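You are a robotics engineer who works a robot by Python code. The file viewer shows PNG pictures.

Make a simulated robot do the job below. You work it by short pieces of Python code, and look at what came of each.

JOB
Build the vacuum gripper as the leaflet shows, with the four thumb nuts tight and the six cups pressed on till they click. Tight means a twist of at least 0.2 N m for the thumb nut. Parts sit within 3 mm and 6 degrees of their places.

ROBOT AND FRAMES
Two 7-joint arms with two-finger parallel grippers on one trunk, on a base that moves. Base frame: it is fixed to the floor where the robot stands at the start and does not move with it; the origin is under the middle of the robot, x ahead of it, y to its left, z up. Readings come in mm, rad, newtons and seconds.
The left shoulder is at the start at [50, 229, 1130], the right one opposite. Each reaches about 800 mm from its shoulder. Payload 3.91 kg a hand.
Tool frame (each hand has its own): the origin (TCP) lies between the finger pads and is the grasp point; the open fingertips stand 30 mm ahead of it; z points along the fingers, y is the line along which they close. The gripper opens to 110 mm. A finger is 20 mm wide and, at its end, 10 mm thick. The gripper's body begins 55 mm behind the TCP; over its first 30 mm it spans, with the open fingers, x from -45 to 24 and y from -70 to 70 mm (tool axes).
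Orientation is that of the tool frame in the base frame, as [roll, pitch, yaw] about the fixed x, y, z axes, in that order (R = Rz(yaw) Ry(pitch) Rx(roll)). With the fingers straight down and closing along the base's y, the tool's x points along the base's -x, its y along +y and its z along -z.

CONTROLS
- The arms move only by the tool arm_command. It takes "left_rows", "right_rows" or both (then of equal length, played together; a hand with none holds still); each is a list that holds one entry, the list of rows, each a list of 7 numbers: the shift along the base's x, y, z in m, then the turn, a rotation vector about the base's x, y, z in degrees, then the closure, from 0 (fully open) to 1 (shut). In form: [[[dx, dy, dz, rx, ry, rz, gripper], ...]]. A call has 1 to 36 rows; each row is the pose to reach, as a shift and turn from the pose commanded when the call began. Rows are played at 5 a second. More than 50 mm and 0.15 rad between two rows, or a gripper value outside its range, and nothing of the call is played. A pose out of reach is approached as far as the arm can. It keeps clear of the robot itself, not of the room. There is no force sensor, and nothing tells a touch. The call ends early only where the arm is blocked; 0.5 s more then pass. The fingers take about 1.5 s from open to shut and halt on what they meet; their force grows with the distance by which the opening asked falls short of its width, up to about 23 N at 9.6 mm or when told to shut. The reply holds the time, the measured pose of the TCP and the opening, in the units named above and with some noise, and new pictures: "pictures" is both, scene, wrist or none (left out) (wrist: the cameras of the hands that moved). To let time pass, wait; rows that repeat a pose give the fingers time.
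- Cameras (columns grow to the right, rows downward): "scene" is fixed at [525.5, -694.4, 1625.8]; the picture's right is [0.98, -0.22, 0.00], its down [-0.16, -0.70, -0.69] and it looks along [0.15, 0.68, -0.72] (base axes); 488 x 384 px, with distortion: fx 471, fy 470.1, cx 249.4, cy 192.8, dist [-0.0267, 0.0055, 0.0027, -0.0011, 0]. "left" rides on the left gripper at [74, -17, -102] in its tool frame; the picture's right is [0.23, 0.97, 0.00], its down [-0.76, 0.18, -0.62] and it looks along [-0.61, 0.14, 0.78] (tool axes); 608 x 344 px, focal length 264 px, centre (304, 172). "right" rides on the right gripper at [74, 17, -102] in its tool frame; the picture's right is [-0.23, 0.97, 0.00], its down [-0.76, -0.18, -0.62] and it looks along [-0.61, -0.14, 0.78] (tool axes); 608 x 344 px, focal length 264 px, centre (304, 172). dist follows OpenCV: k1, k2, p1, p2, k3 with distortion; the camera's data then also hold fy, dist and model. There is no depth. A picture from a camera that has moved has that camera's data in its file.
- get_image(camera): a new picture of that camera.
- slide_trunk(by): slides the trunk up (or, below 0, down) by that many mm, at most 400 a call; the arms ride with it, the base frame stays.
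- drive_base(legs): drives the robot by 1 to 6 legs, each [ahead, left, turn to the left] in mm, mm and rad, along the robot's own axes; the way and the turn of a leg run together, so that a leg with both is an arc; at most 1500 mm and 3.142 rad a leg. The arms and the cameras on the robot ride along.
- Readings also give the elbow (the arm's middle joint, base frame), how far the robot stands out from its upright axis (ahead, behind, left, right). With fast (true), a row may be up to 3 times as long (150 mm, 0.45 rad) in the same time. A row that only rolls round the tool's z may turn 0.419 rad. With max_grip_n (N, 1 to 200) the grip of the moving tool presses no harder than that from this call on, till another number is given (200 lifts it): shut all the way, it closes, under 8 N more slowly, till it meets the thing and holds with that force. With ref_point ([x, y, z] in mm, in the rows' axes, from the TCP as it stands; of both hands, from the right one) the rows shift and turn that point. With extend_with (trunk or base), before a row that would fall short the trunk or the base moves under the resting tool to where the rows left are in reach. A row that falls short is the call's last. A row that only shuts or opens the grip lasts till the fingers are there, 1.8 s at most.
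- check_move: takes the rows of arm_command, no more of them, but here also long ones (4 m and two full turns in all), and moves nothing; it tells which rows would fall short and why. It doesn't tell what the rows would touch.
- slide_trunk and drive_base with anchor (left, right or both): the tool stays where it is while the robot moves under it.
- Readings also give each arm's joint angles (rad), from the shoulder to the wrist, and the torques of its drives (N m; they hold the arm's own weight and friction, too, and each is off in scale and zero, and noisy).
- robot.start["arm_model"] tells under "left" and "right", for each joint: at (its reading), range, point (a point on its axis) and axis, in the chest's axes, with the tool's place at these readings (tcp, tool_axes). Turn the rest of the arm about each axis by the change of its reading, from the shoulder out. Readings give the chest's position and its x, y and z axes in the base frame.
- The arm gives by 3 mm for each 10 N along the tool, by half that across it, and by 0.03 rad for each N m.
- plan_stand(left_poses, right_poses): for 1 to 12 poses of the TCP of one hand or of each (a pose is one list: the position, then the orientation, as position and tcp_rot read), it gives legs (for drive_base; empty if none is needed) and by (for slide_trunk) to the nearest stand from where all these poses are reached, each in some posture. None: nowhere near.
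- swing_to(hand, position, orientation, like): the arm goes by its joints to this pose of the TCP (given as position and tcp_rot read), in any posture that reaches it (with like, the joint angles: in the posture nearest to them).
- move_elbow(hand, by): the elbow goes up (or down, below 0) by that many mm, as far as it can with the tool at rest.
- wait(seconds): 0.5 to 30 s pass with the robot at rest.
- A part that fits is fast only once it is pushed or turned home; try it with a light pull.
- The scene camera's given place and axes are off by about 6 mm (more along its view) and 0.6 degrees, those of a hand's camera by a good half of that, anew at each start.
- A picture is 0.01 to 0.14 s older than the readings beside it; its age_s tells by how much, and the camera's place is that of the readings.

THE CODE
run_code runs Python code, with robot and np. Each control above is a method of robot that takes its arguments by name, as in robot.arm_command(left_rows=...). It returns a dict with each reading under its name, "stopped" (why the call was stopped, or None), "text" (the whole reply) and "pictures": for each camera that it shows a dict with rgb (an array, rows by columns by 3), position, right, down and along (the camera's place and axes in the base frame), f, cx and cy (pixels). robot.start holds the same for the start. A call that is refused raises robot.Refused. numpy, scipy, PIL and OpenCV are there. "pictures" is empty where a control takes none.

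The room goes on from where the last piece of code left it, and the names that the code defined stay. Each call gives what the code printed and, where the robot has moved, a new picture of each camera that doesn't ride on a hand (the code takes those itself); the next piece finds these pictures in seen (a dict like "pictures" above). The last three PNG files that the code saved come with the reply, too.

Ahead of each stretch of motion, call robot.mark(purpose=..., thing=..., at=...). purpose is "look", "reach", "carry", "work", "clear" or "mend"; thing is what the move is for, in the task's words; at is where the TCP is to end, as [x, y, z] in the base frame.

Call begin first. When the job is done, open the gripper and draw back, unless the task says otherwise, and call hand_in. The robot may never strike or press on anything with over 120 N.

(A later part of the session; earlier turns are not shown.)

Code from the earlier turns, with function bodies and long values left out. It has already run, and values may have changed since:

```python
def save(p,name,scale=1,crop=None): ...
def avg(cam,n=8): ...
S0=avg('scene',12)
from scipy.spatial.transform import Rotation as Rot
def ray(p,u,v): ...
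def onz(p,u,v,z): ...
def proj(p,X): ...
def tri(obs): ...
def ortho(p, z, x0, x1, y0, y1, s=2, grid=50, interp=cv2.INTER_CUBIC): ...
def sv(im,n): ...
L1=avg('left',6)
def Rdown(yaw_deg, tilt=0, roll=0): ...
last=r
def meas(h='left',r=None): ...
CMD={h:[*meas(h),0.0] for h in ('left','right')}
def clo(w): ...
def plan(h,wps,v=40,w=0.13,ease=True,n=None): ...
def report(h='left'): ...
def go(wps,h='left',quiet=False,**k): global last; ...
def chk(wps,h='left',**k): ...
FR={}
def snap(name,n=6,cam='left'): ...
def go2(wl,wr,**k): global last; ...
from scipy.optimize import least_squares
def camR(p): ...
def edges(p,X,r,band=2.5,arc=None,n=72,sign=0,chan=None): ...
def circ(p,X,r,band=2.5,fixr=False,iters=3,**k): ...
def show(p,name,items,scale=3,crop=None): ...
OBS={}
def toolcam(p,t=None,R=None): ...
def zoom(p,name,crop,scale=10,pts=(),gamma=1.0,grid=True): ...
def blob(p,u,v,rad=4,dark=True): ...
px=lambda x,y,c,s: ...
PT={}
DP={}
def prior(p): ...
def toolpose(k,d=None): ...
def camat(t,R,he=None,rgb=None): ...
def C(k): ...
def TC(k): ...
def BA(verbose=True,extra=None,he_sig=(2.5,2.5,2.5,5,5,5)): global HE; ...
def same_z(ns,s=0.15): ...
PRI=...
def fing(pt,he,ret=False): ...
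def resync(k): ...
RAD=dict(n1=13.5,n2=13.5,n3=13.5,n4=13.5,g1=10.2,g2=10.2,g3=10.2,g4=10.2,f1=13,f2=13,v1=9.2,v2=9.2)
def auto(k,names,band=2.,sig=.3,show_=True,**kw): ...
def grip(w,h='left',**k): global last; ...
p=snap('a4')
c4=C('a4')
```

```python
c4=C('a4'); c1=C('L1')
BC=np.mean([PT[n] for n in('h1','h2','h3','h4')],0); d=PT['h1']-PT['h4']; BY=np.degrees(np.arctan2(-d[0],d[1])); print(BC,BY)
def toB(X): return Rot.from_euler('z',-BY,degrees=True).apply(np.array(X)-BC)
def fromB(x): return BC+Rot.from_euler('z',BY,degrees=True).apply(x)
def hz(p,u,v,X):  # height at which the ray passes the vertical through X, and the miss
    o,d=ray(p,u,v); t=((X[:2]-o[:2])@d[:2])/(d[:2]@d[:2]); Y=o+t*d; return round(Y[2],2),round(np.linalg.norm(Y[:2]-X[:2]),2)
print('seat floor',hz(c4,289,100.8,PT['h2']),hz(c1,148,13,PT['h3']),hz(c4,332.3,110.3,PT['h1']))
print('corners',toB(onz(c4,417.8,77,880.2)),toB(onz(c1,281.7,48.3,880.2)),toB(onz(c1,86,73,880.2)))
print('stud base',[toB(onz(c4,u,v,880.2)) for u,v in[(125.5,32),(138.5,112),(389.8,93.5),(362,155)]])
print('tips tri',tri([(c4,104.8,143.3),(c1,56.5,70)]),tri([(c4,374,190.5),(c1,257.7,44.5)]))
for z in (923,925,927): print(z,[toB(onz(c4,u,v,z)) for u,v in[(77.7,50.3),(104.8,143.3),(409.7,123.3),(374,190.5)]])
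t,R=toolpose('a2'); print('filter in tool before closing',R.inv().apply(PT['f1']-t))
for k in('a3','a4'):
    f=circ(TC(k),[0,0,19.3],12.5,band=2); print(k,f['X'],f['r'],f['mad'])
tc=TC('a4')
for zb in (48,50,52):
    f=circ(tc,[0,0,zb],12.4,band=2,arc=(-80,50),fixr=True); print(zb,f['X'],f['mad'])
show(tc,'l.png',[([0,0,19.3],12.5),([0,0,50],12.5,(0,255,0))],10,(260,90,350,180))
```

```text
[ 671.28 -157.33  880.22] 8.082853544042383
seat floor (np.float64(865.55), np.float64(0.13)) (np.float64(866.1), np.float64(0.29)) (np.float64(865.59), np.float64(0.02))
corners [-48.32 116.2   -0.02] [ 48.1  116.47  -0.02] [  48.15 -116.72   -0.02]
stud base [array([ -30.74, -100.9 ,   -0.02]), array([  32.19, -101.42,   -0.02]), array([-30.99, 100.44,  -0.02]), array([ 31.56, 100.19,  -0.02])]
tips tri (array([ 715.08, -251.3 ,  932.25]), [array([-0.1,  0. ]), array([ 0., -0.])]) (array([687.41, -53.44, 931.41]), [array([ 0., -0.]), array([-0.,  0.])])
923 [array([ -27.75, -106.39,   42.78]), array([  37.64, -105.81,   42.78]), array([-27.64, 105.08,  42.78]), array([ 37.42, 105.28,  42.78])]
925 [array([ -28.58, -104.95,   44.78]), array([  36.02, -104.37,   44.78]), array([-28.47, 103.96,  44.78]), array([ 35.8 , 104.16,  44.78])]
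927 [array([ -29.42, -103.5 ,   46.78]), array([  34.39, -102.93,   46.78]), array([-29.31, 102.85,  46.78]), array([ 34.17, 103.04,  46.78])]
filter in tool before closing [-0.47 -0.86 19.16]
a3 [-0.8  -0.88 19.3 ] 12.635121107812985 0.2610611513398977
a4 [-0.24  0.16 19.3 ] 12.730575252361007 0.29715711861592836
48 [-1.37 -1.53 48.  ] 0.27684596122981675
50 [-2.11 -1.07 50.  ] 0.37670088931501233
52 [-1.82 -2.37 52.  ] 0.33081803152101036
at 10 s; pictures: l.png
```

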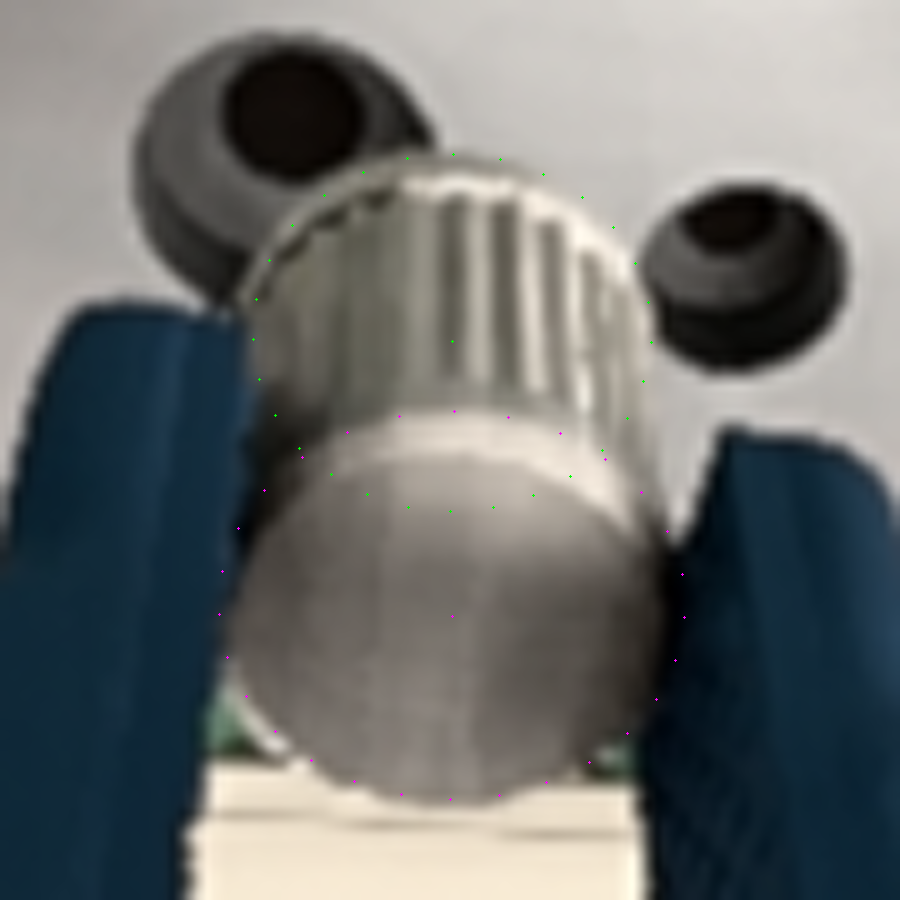

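```python
def loc(k,verbose=True):
    ob=[(PT[n],*OBS[kk,n]) for (kk,n) in OBS if kk==k and n in PT]
    P_=np.array([o[0] for o in ob]);uv=np.array([o[1] for o in ob]);sg=np.array([o[2] for o in ob])
    def f(d): return np.concatenate([d/np.array([.5,.5,.5,1.2,1.2,1.2]),((proj(camat(*toolpose(k,d)),P_)-uv)/sg[:,None]).ravel()])
    s=least_squares(f,np.zeros(6),loss='soft_l1',f_scale=2); DP[k]=s.x
    if verbose: print('loc',k,s.x,'res px',(s.fun[6:]*np.repeat(sg,2)).round(1))
def sync(k,rot=True):
    t,R=toolpose(k); print('sync: true-cmd',t-CMD['left'][0],np.degrees((R*CMD['left'][1].inv()).as_rotvec()))
    CMD['left'][0]=t.copy()
    if rot: CMD['left'][1]=R
RAD.update(h1=9,h4=9,h2=13,h3=13)
sync('a4')
RB=Rdown(BY)
held=np.array([-.4,-.2,51.])
tg=PT['h2']+[0,0,7]-RB.apply(held); print(tg)
go([(tg+[0,0,15],RB),(tg,)],v=25)
p=snap('a5'); auto('a5',['h3','h4','h1','n4']); loc('a5')
t,R=toolpose('a5'); print('bottom-hole',t+R.apply(held)-PT['h2'])
show(C('a5'),'l.png',[(PT[n],RAD[n]) for n in('h1','h2','h3','h4')],5,(130,40,430,200))
```

```text
sync: true-cmd [-0.33 -0.93 -0.39] [ 0.17  0.25 -0.12]
[ 667.71 -135.38  938.21]
left t 11.5 pos [ 669.4 -135.   937.5] err [ 1.69  0.38 -0.71] rot err(deg) [-0.03 -0.06 -0.08] w 24.5 stopped None
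   q [ 1.5   0.73 -1.49  1.98  1.54 -1.62  1.6 ] tau [12.04  0.88  5.82  1.25 -0.07  0.23 -0.13] elbow [615.1, 159.0, 1110.5] chest z 1128.4
h3 d [0.16 0.28] r 13.15 mad 0.05 72 
h4 d [0.26 0.17] r 9.18 mad 0.05 72 
h1 d [-0.1   0.22] r 9.07 mad 0.05 72 
n4 d [-0.03 -0.16] r 13.62 mad 0.15 72 
loc a5 [-0.11 -0.26  0.05  0.63  0.09 -0.35] res px [-0.1 -0.1  0.1 -0.1 -0.2  0.2  0.2  0.1]
bottom-hole [1.96 0.11 7.16]
at 11 s; pictures: scene, l.png
```

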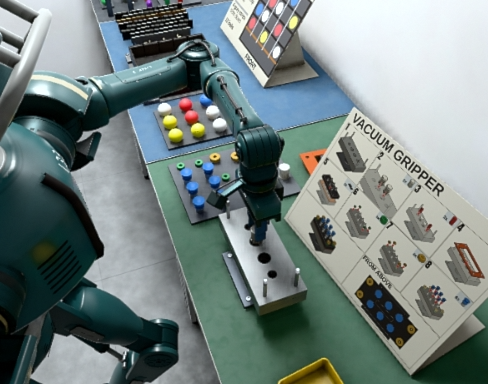

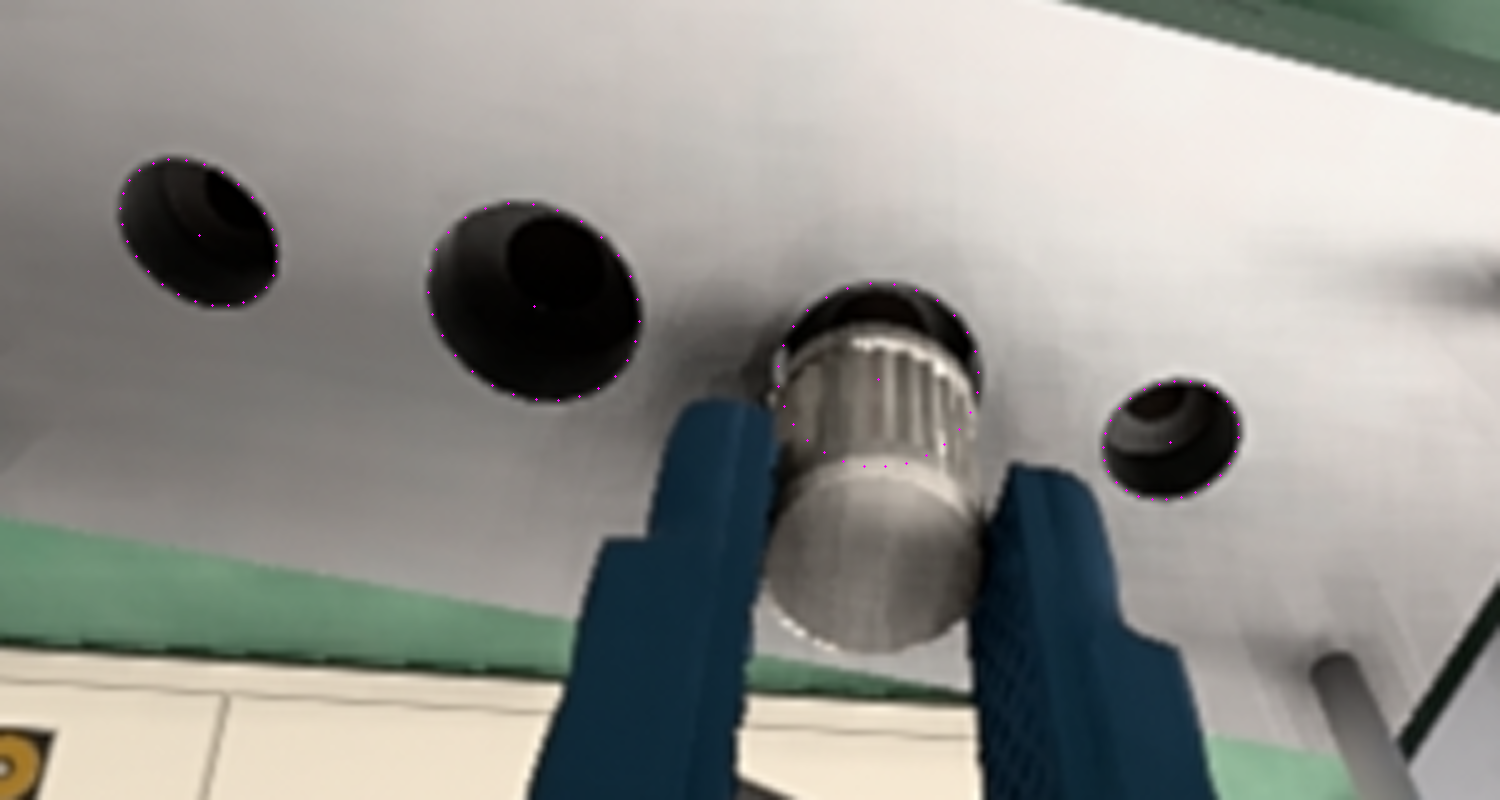

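```python
sync('a5',rot=False)
tg=PT['h2']+[0,0,1.5]-RB.apply(held)
go([(tg,RB)],n=3)
p=snap('a6'); auto('a6',['h3','h4','h1','n4'],show_=False); loc('a6')
t,R=toolpose('a6'); print('bottom-hole',t+R.apply(held)-PT['h2'])
show(C('a6'),'l.png',[(PT[n],RAD[n]) for n in('h2',)],10,(260,80,350,180))
```

```text
sync: true-cmd [1.85 0.08 0.16] [ 0.03 -0.12 -0.15]
left t 12.3 pos [ 666.  -135.2  932.7] err [-1.71  0.18 -0.01] rot err(deg) [-0.01 -0.17 -0.08] w 24.5 stopped None
   q [ 1.49  0.73 -1.49  2.    1.52 -1.62  1.61] tau [11.93  0.34  5.69  1.47  0.01  0.26 -0.05] elbow [611.7, 160.2, 1111.5] chest z 1128.4
loc a6 [ 0.21  0.26 -0.09  0.81  0.04 -0.19] res px [-0.  -0.1  0.2 -0.1 -0.2  0.2  0.2  0. ]
bottom-hole [-0.99  0.4   1.56]
at 12 s; pictures: scene, l.png
```

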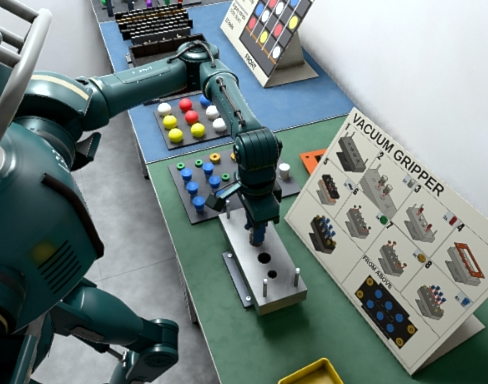

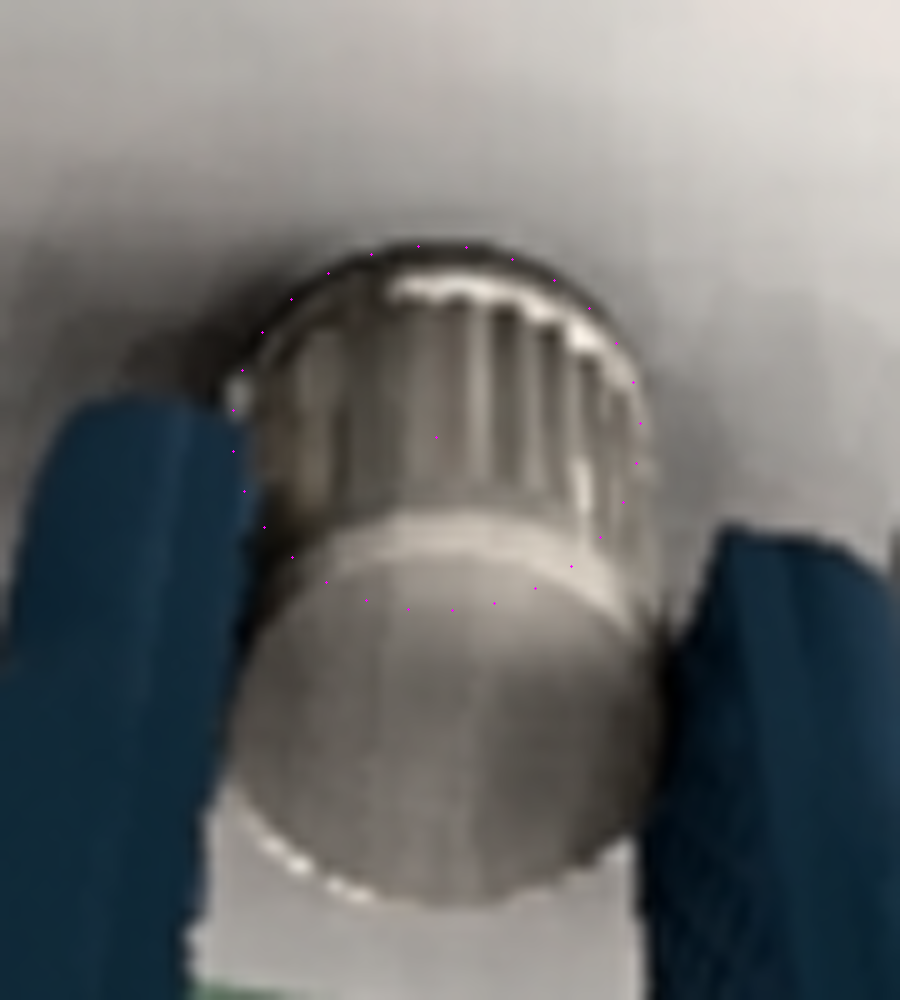

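```python
def nudge(d,n=2,R=None,w=None,**k): return go([(CMD['left'][0]+np.array(d,float),R,w)],n=n,**k)
CMD['left'][0]=CMD['left'][0]+[-0.7,0.2,0]
go([(tg+[0.1,-.1,-.5],None,None,1),(tg+[0.1,-.1,-6],None,None,3)],ease=False)
p=snap('a7'); auto('a7',['h3','h4','h1','n4'],show_=False); loc('a7')
t,R=toolpose('a7'); print('bottom-hole',t+R.apply(held)-PT['h2'])
show(C('a7'),'l.png',[(PT[n],RAD[n]) for n in('h2',)],10,(260,80,350,180))
```

```text
left t 13.2 pos [ 668.5 -135.3  927.8] err [0.69 0.18 1.09] rot err(deg) [ 0.04 -0.05 -0.08] w 24.5 stopped None
   q [ 1.48  0.73 -1.5   1.99  1.51 -1.61  1.6 ] tau [12.04  0.    5.7   1.52 -0.16  0.32 -0.09] elbow [613.7, 160.2, 1106.6] chest z 1128.4
loc a7 [ 0.1  -0.18 -0.7   0.35 -0.01 -0.87] res px [ 0.  -0.1  0.1 -0.2 -0.2  0.2 -0.   0. ]
bottom-hole [-0.01  0.25 -4.13]
at 13 s; pictures: scene, l.png
```

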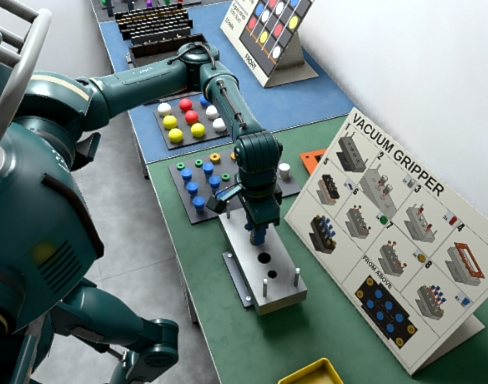

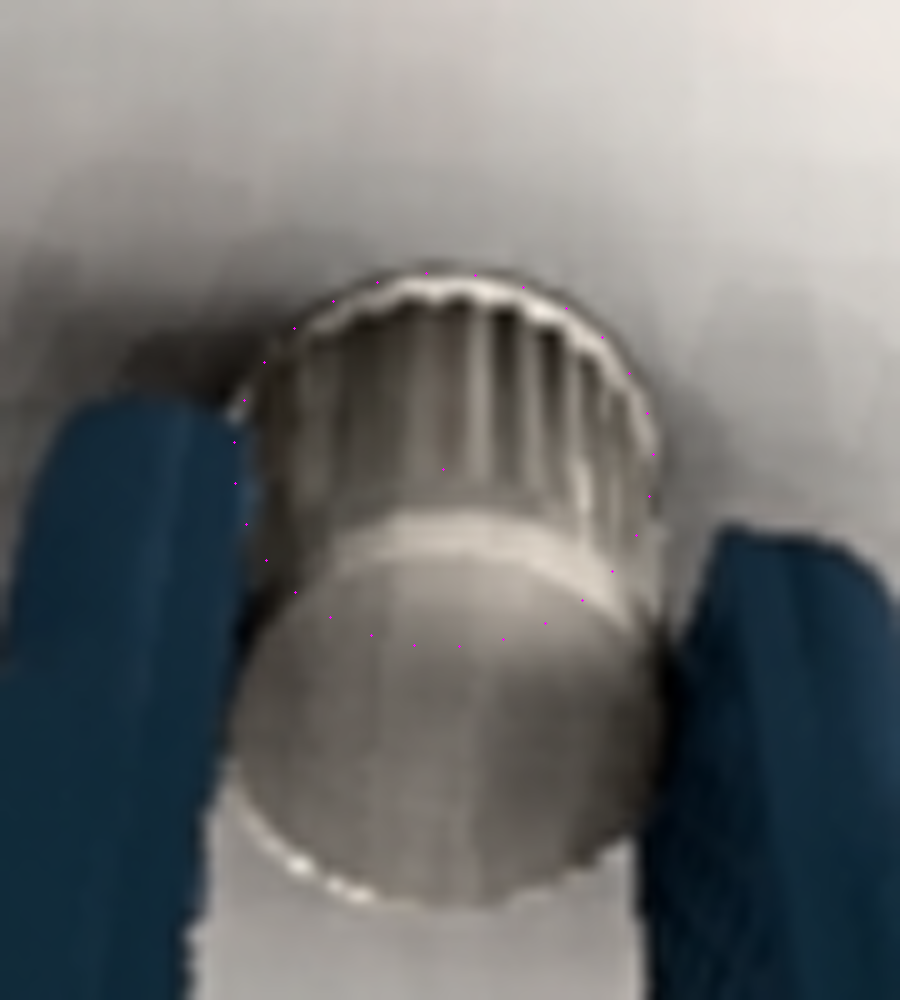

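```python
robot.mark(purpose='work',thing='filter',at=list(tg+[0,0,-16]))
nudge([0,0,-7],n=3)
p=snap('a8'); auto('a8',['h3','h4','h1','n4'],show_=False); loc('a8')
t,R=toolpose('a8'); print('bottom-hole',t+R.apply(held)-PT['h2'])
show(C('a8'),'l.png',[(PT[n],RAD[n]) for n in('h2',)],10,(260,80,350,180))
```

```text
left t 14.1 pos [ 668.2 -135.2  919.8] err [0.39 0.28 0.09] rot err(deg) [-0.03 -0.06 -0.08] w 24.5 stopped None
   q [ 1.47  0.73 -1.51  1.99  1.49 -1.6   1.6 ] tau [12.07  0.25  5.64  1.04 -0.01  0.21 -0.17] elbow [614.0, 161.2, 1105.4] chest z 1128.4
loc a8 [-0.09 -0.34  0.    0.64  0.06 -0.39] res px [-0.  -0.   0.  -0.2 -0.2  0.1  0.1  0.1]
bottom-hole [  0.12  -0.03 -11.89]
at 14 s; pictures: scene, l.png
```

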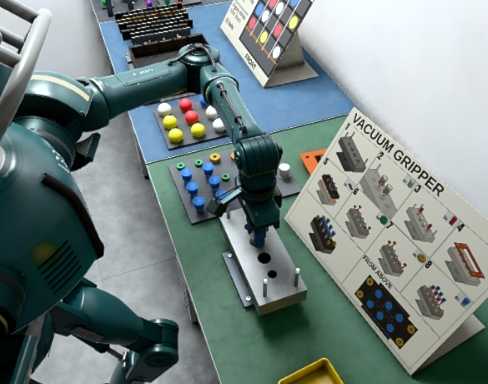

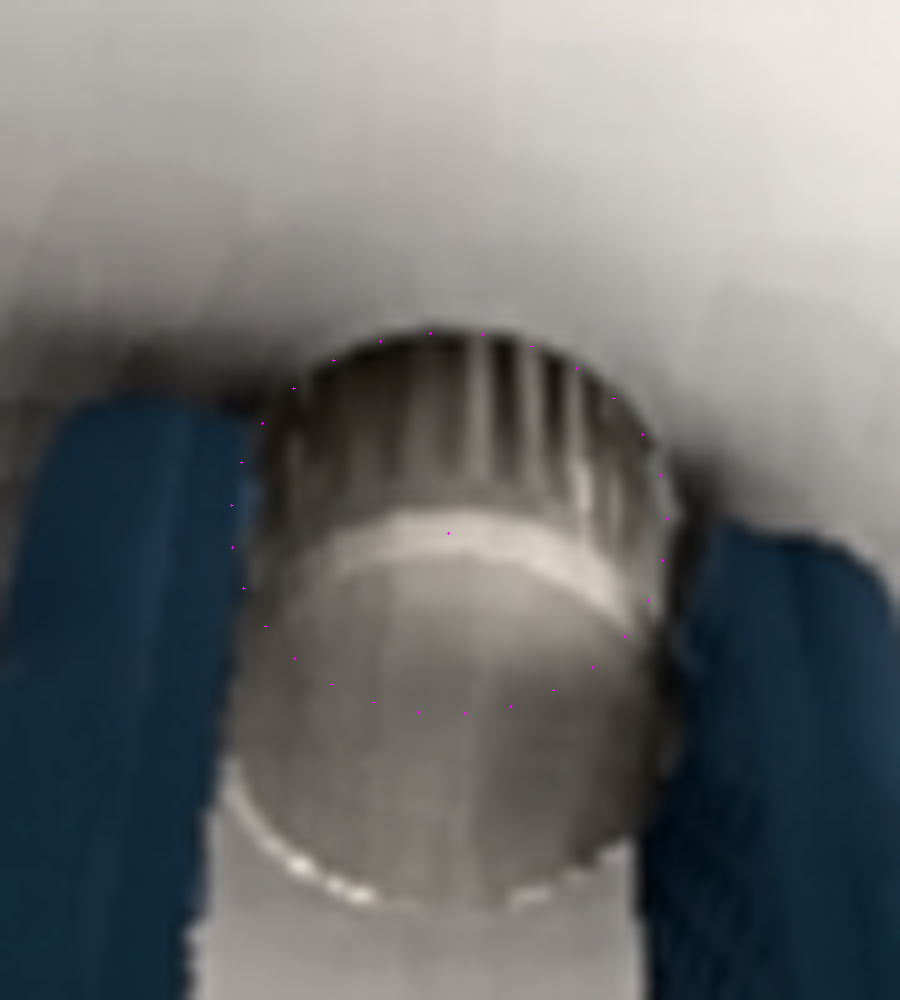

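```python
nudge([0,0,-6.5],n=3)
p=snap('a9'); auto('a9',['h3','h4','h1','n4'],show_=False); loc('a9')
t,R=toolpose('a9'); print('bottom-hole',t+R.apply(held)-PT['h2'])
show(C('a9'),'l.png',[(PT[n],RAD[n]) for n in('h2',)],10,(260,80,350,180))
```

```text
left t 14.9 pos [ 667.7 -136.   918. ] err [-0.11 -0.52  4.79] rot err(deg) [-0.01 -0.17 -0.08] w 24.5 stopped None
   q [ 1.46  0.73 -1.51  1.99  1.49 -1.59  1.6 ] tau [ 8.25 -0.64  2.79  0.4  -0.32  0.56 -0.15] elbow [614.4, 162.4, 1100.8] chest z 1128.2
loc a9 [-0.17  0.27 -0.02  0.77  0.09 -0.38] res px [ 0.  -0.1  0.1 -0.1 -0.1  0.2  0.1  0.1]
bottom-hole [  0.09   0.4  -12.68]
at 15 s; pictures: scene, l.png
```

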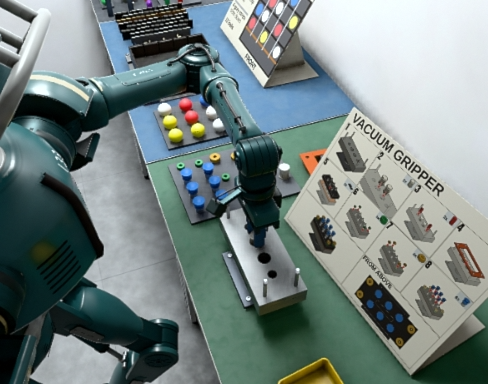

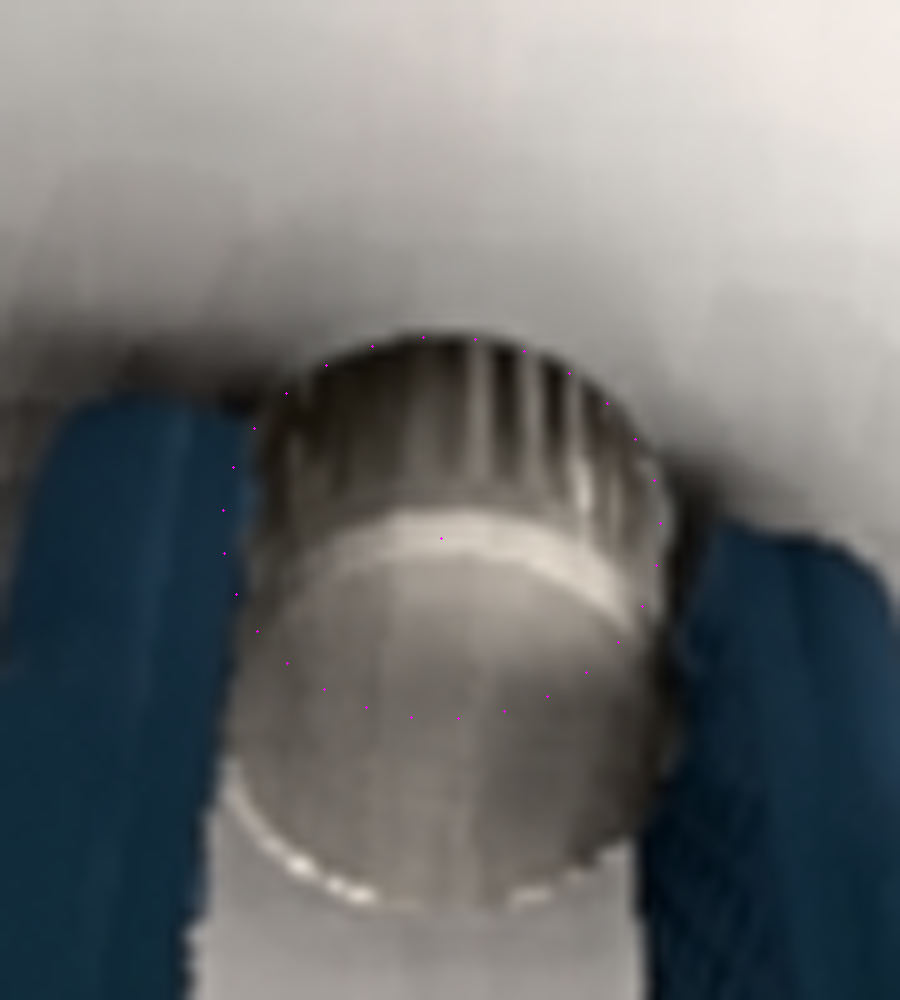

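```python
print(tri([(C('L0'),*px(48,40,(100,80),5)),(C('a4'),1185/2.5-.3,31/2.5-.3)]))
c=C('a2')
show(c,'l.png',[([*PT[n][:2],z],r_,col) for n,r_ in(('g4',10),('f1',12.2),('f2',12.2),('v1',9),('v2',9),('n3',13.3)) for z,col in((807.5,(255,0,255)),(810,(0,255,255)))],5,(270,40,590,250))
```

```text
(array([551.61,   1.25, 807.71]), [array([-0.4, -0.7]), array([-0.2,  1.2])])
at 15 s; pictures: l.png
```

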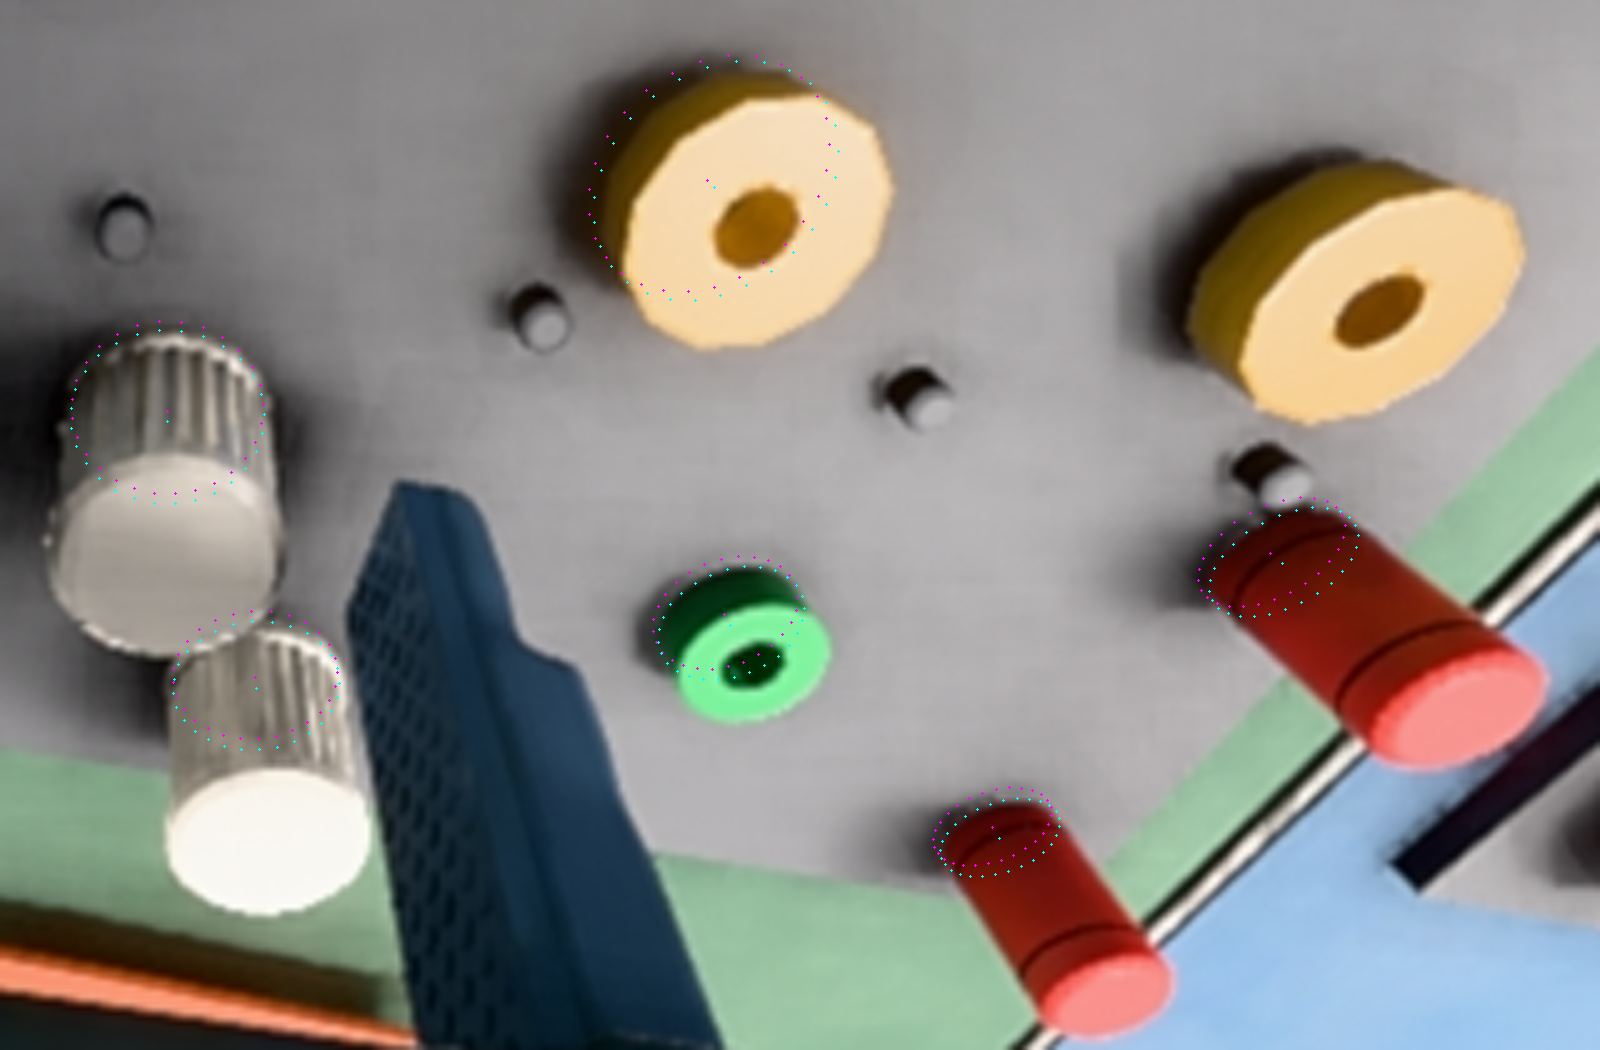

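```python
show(C('L1'),'l.png',[([*PT[n][:2],z],RAD[n],col) for n in('h3','h4','h2') for z,col in((865,(255,0,255)),(868,(0,255,255)),(880.2,(255,255,0)))],14,(90,0,200,35))
c=C('a4'); c['rgb']=(255*(c['rgb']/255.)**.6).astype(np.uint8)
show(c,'l2.png',[([*PT[n][:2],z],RAD[n],col) for n in('h3','h4','h2','h1') for z,col in((865,(255,0,255)),(868,(0,255,255)),(880.2,(255,255,0)))],9,(165,65,350,135))
```

```text
at 15 s; pictures: l.png, l2.png
```

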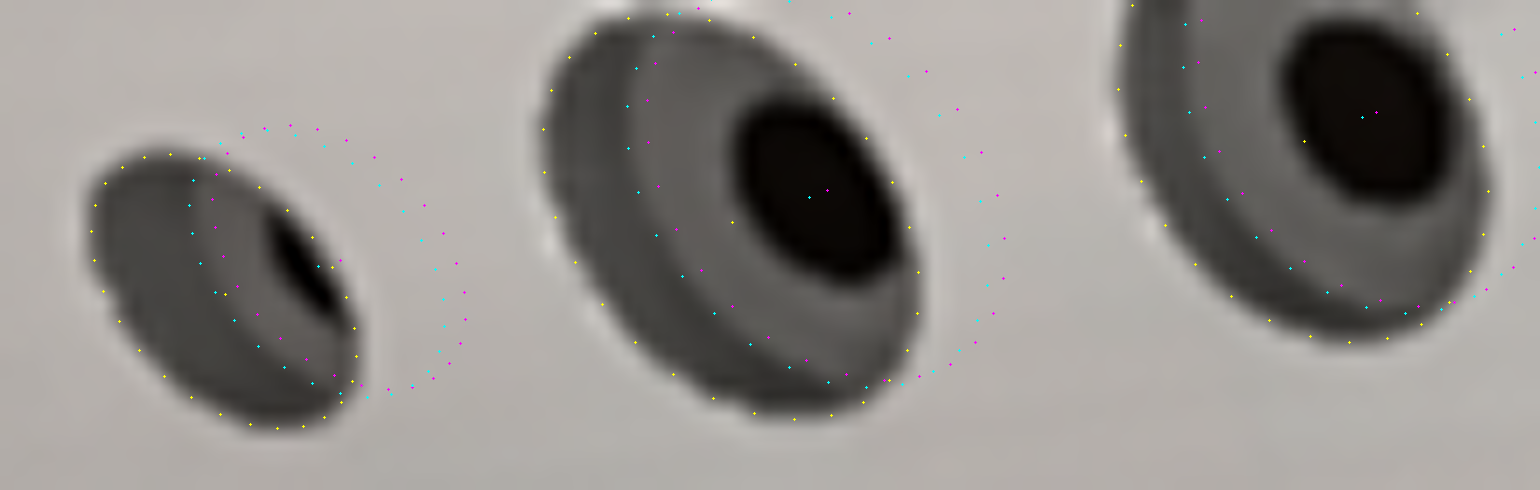

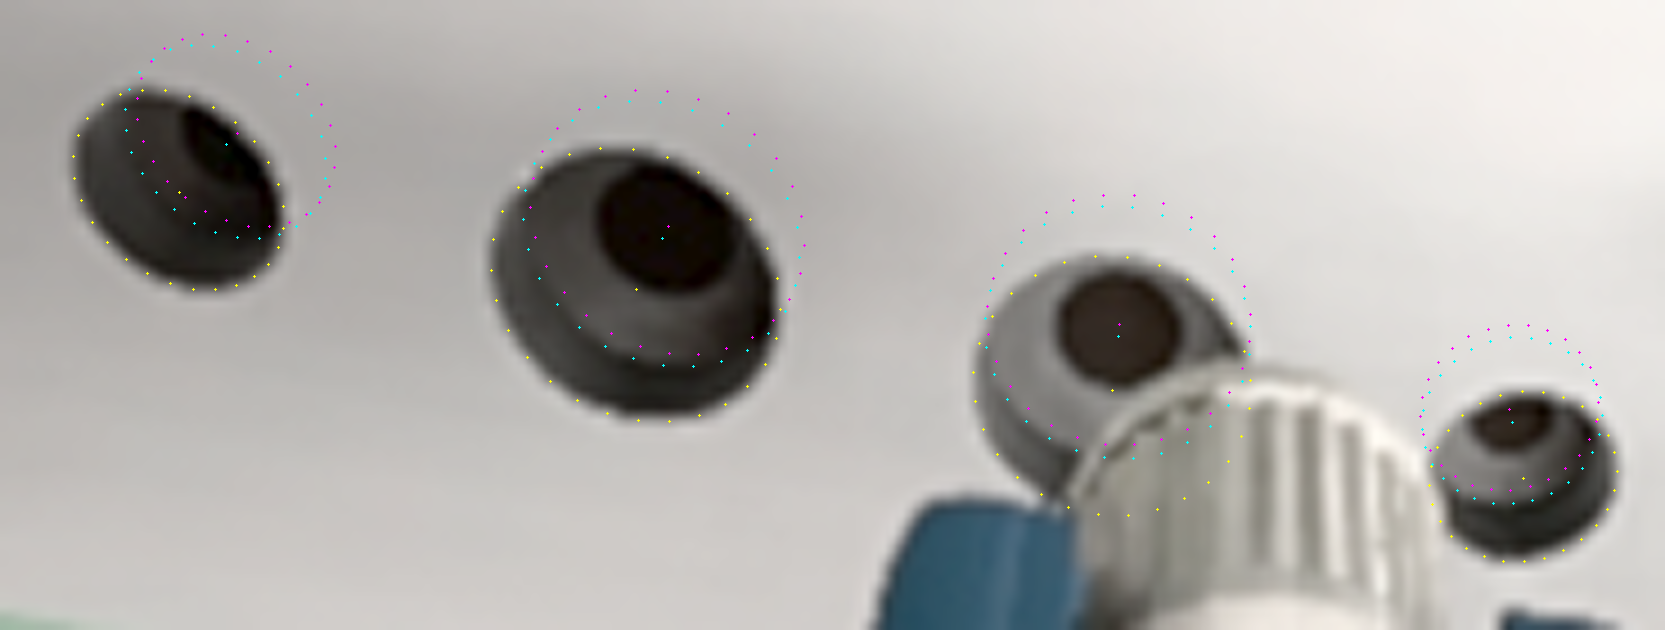

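```python
robot.mark(purpose='clear',thing='filter',at=[668,-135,975])
go([(CMD['left'][0]+[0,0,4.5],None,36)],n=3)
robot.mark(purpose='reach',thing='filter',at=list(PT['f2']+[0,0,19.5]))
g=PT['f2']+[0,0,19.5]
go([([668,-135,950],None,None,25),([690,-95,980],),([770,60,975],None,44),(g+[0,0,45],),(g,None,None,20)])
p=snap('b1'); auto('b1',['f2','g4','v1','n2'],show_=False); loc('b1')
t,R=toolpose('b1'); print(R.inv().apply(PT['f2']-t)); save(p,'l.png',2)
```

```text
left t 16.1 pos [ 665.7 -135.   919.5] err [-2.11  0.48  1.79] rot err(deg) [-0.41 -0.17 -0.09] w 36.2 stopped None
   q [ 1.46  0.73 -1.52  1.99  1.49 -1.58  1.6 ] tau [12.91  1.02  6.09  1.52  0.02  0.21 -0.19] elbow [612.3, 164.0, 1109.0] chest z 1132.1
left t 19.1 pos [796.1 101.1 860.7] err [-0.31  0.21 -0.18] rot err(deg) [-0.2  -0.03  0.37] w 44.6 stopped None
   q [ 1.33  1.11 -1.49  1.51  1.48 -1.42  0.76] tau [11.14  1.82  5.89  0.97 -0.1   0.28 -0.09] elbow [540.7, 253.3, 1094.0] chest z 1131.3
loc b1 [ 0.41  0.02 -0.28  0.27 -0.05 -0.83] res px [-0.1 -0.1  0.  -0.4  0.2  0.1 -0.1  0.3]
[-0.06 -0.13 18.24]
at 19 s; pictures: scene, l.png
```

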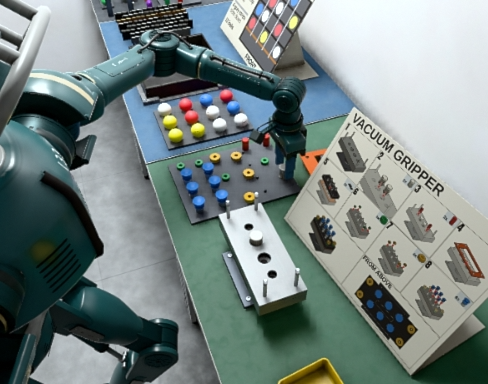

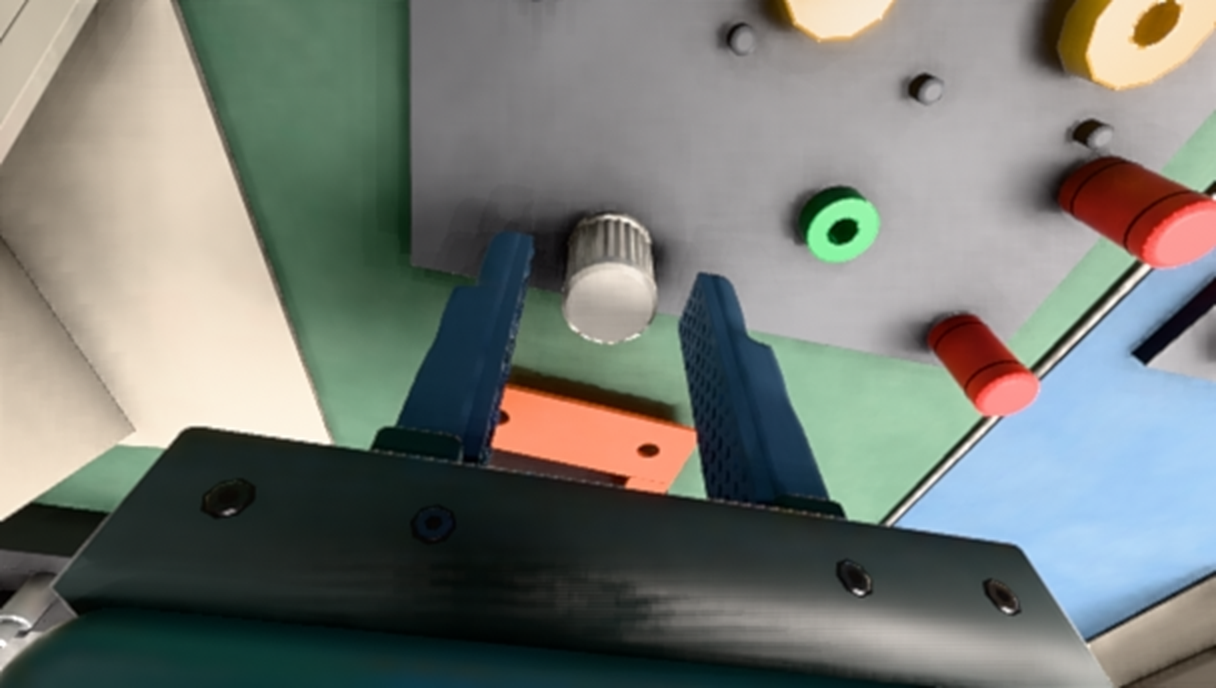

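```python
c=C('b1'); zoom(c,'l.png',(0,190,130,344),8,gamma=.6)
for uv in[(2,260),(16,253),(52,257),(2,278),(35,279)]: print(uv,onz(c,*uv,806),onz(c,*uv,830))
print(onz(c,60,223,806),onz(c,165,220,806),onz(c,67,214,808))
```

```text
(2, 260) [1056.1  -126.95  806.  ] [1003.34  -95.53  830.  ]
(16, 253) [1036.36 -110.37  806.  ] [986.71 -81.56 830.  ]
(52, 257) [1030.77  -78.43  806.  ] [982.01 -54.67 830.  ]
(2, 278) [1097.61 -137.38  806.  ] [1038.29 -104.31  830.  ]
(35, 279) [1086.24 -103.91  806.  ] [1028.72  -76.12  830.  ]
[968.53 -62.07 806.  ] [929.73  23.64 806.  ] [949.94 -52.85 808.  ]
at 19 s; pictures: l.png
```

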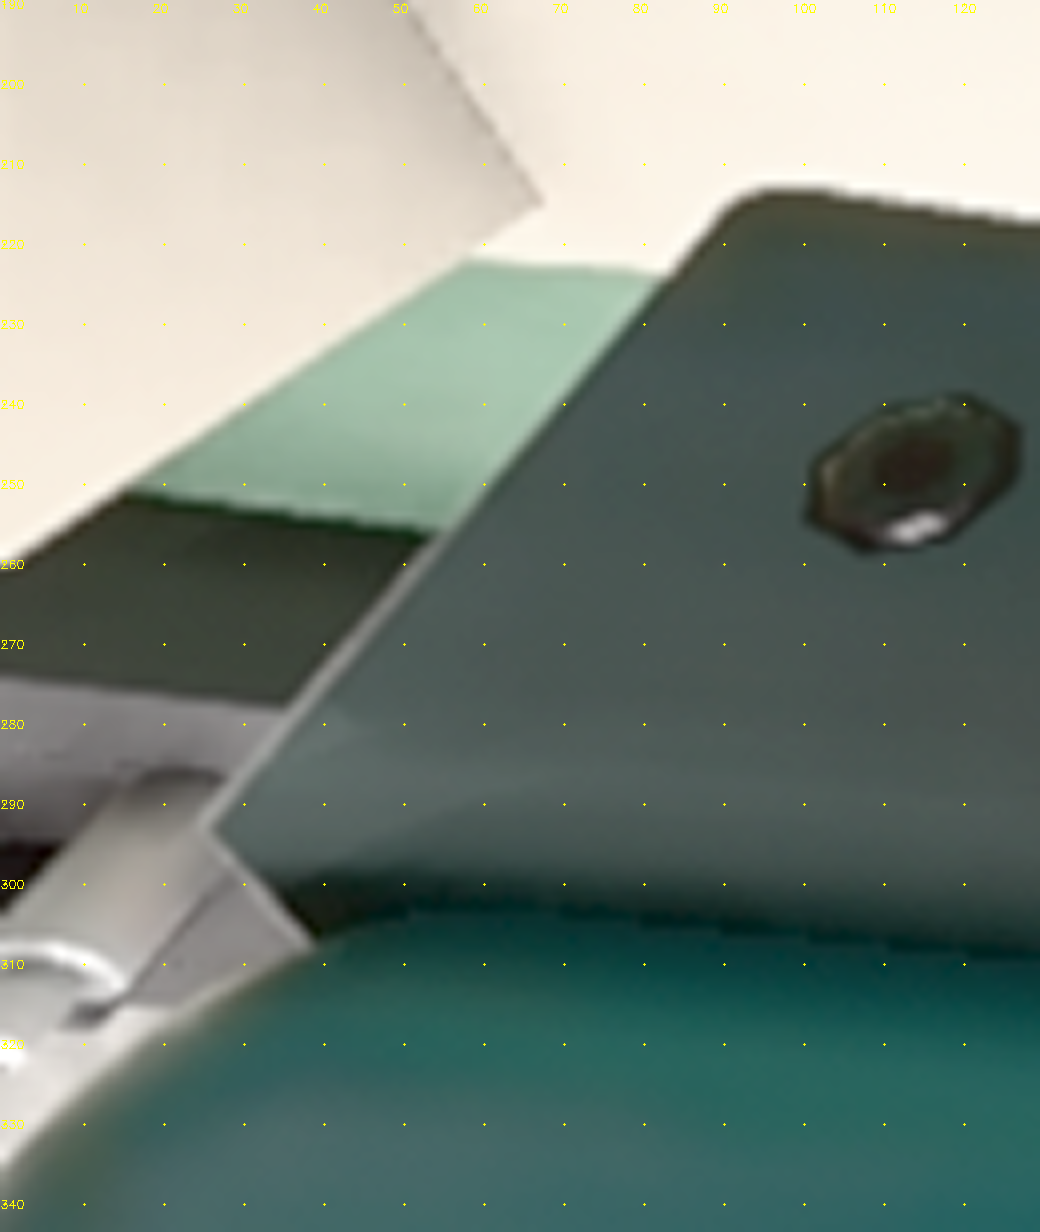

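```python
grip(0); snap('b2')
t,R=toolpose('b1'); x=R.inv().apply(PT['f2']-t); held=np.array([x[0],-.2,x[2]+31.3])
tg=PT['h3']+[0,0,2.5]-RB.apply(held)
robot.mark(purpose='carry',thing='filter',at=list(tg))
go([(g+[0,0,35],None,None,25),([755,40,990],),([700,-90,998],),(tg+[0,0,50],),(tg+[0,0,15],None,None,25),(tg,None,None,8)])
p=snap('b3'); auto('b3',['h4','h1','n4'],show_=False); 
f=circ(C('b3'),PT['h3'],13,band=1.5,arc=(120,250),fixr=True); print(f['X']-PT['h3'],f['mad'])
loc('b3')
t,R=toolpose('b3'); print('bottom-hole',t+R.apply(held)-PT['h3'])
show(C('b3'),'l.png',[(PT[n],RAD[n]) for n in('h1','h3','h4')]+[(t+R.apply(held-[0,0,31.3]),12,(0,255,0))],6,(190,70,450,200))
```

```text
left t 19.9 pos [796.2 101.  860.6] err [-0.21  0.11 -0.28] rot err(deg) [-0.2  -0.03  0.37] w 24.7 stopped None
   q [ 1.33  1.11 -1.49  1.51  1.48 -1.42  0.76] tau [11.83  2.22  5.8   1.5   0.01  0.19 -0.1 ] elbow [540.7, 253.3, 1094.0] chest z 1131.3
left t 23.5 pos [ 673.3 -178.3  931.6] err [-1.01  0.72 -0.65] rot err(deg) [-0.2  -0.03  0.37] w 24.7 stopped None
   q [ 1.51  0.59 -1.51  1.89  1.53 -1.61  1.65] tau [12.86  0.71  5.4   1.61 -0.06  0.25 -0.13] elbow [631.1, 120.2, 1112.3] chest z 1126.5
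[-0.82  0.25  0.  ] 0.14124696150190785
loc b3 [ 0.61 -0.14 -0.13  0.1  -0.05 -0.11] res px [ 0.1 -0.  -0.3  0.2  0.1 -0.1]
bottom-hole [-0.61  1.08  2.7 ]
at 24 s; pictures: scene, l.png
```

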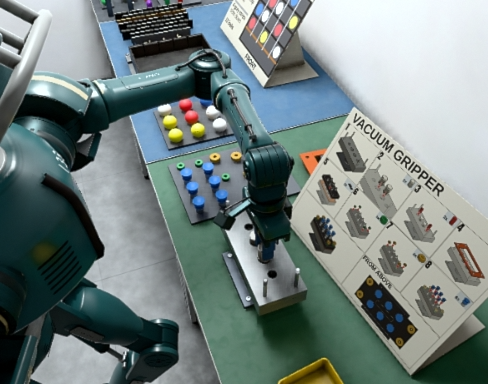

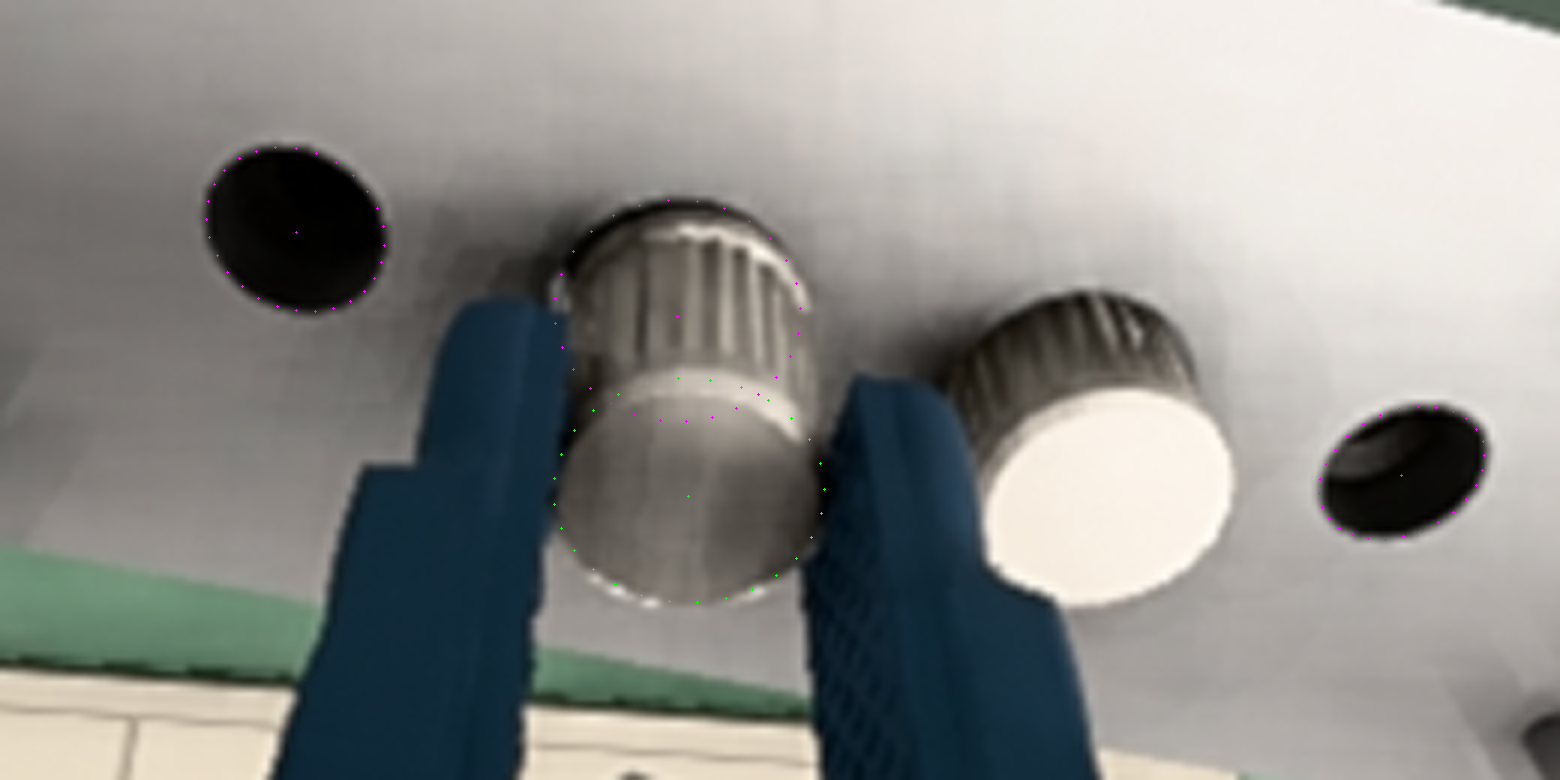

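```python
def insert(k,hole,held,depth=12.,over=3.,names=('h4','h1','n4'),gain=.85):
    t,R=toolpose(k); e=t+R.apply(held)-PT[hole]
    c=CMD['left'][0]+[-gain*e[0],-gain*e[1],0]; z0=c[2]-e[2]
    go([([c[0],c[1],z0+1.2],None,None,1.),([c[0],c[1],z0-6],None,None,3)],ease=False)
    lag=meas()[0][2]-CMD['left'][0][2]-(t[2]-c[2]); print('lag',lag)
    if lag>3: return False
    go([([c[0],c[1],z0-depth-over],)],n=3); return True
robot.mark(purpose='work',thing='filter',at=list(tg-[0,0,15]))
insert('b3','h3',held)
p=snap('b4'); auto('b4',['h4','h1','n4'],show_=False); loc('b4')
t,R=toolpose('b4'); print('bottom-hole',t+R.apply(held)-PT['h3'])
show(C('b4'),'l.png',[(PT[n],RAD[n]) for n in('h1','h3','h4')]+[(PT['h2']+[0,0,19.3],12,(0,255,0)),(PT['h3']+[0,0,19.3],12,(0,255,0))],6,(190,70,450,200))
```

```text
left t 24.8 pos [ 673.6 -179.4  923.3] err [-1.22  0.54 -0.26] rot err(deg) [-0.03 -0.    0.43] w 24.7 stopped None
   q [ 1.49  0.58 -1.52  1.88  1.51 -1.6   1.65] tau [13.44 -1.23  6.05  1.19  0.02  0.85 -0.15] elbow [629.3, 120.9, 1106.7] chest z 1126.5
lag -0.4510239857089573
left t 25.6 pos [ 672.8 -179.2  918. ] err [-2.02  0.74  3.44] rot err(deg) [-0.29 -0.22  0.32] w 24.7 stopped None
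   q [ 1.48  0.58 -1.52  1.88  1.5  -1.58  1.65] tau [ 9.71 -0.35  3.76  1.5  -0.17  0.76 -0.09] elbow [631.5, 118.4, 1105.0] chest z 1127.4
loc b4 [ 0.53 -0.29 -0.15 -0.07  0.17  0.29] res px [ 0.1 -0.  -0.3  0.2  0.2 -0.2]
bottom-hole [ -0.34  -0.54 -11.69]
at 26 s; pictures: scene, l.png
```

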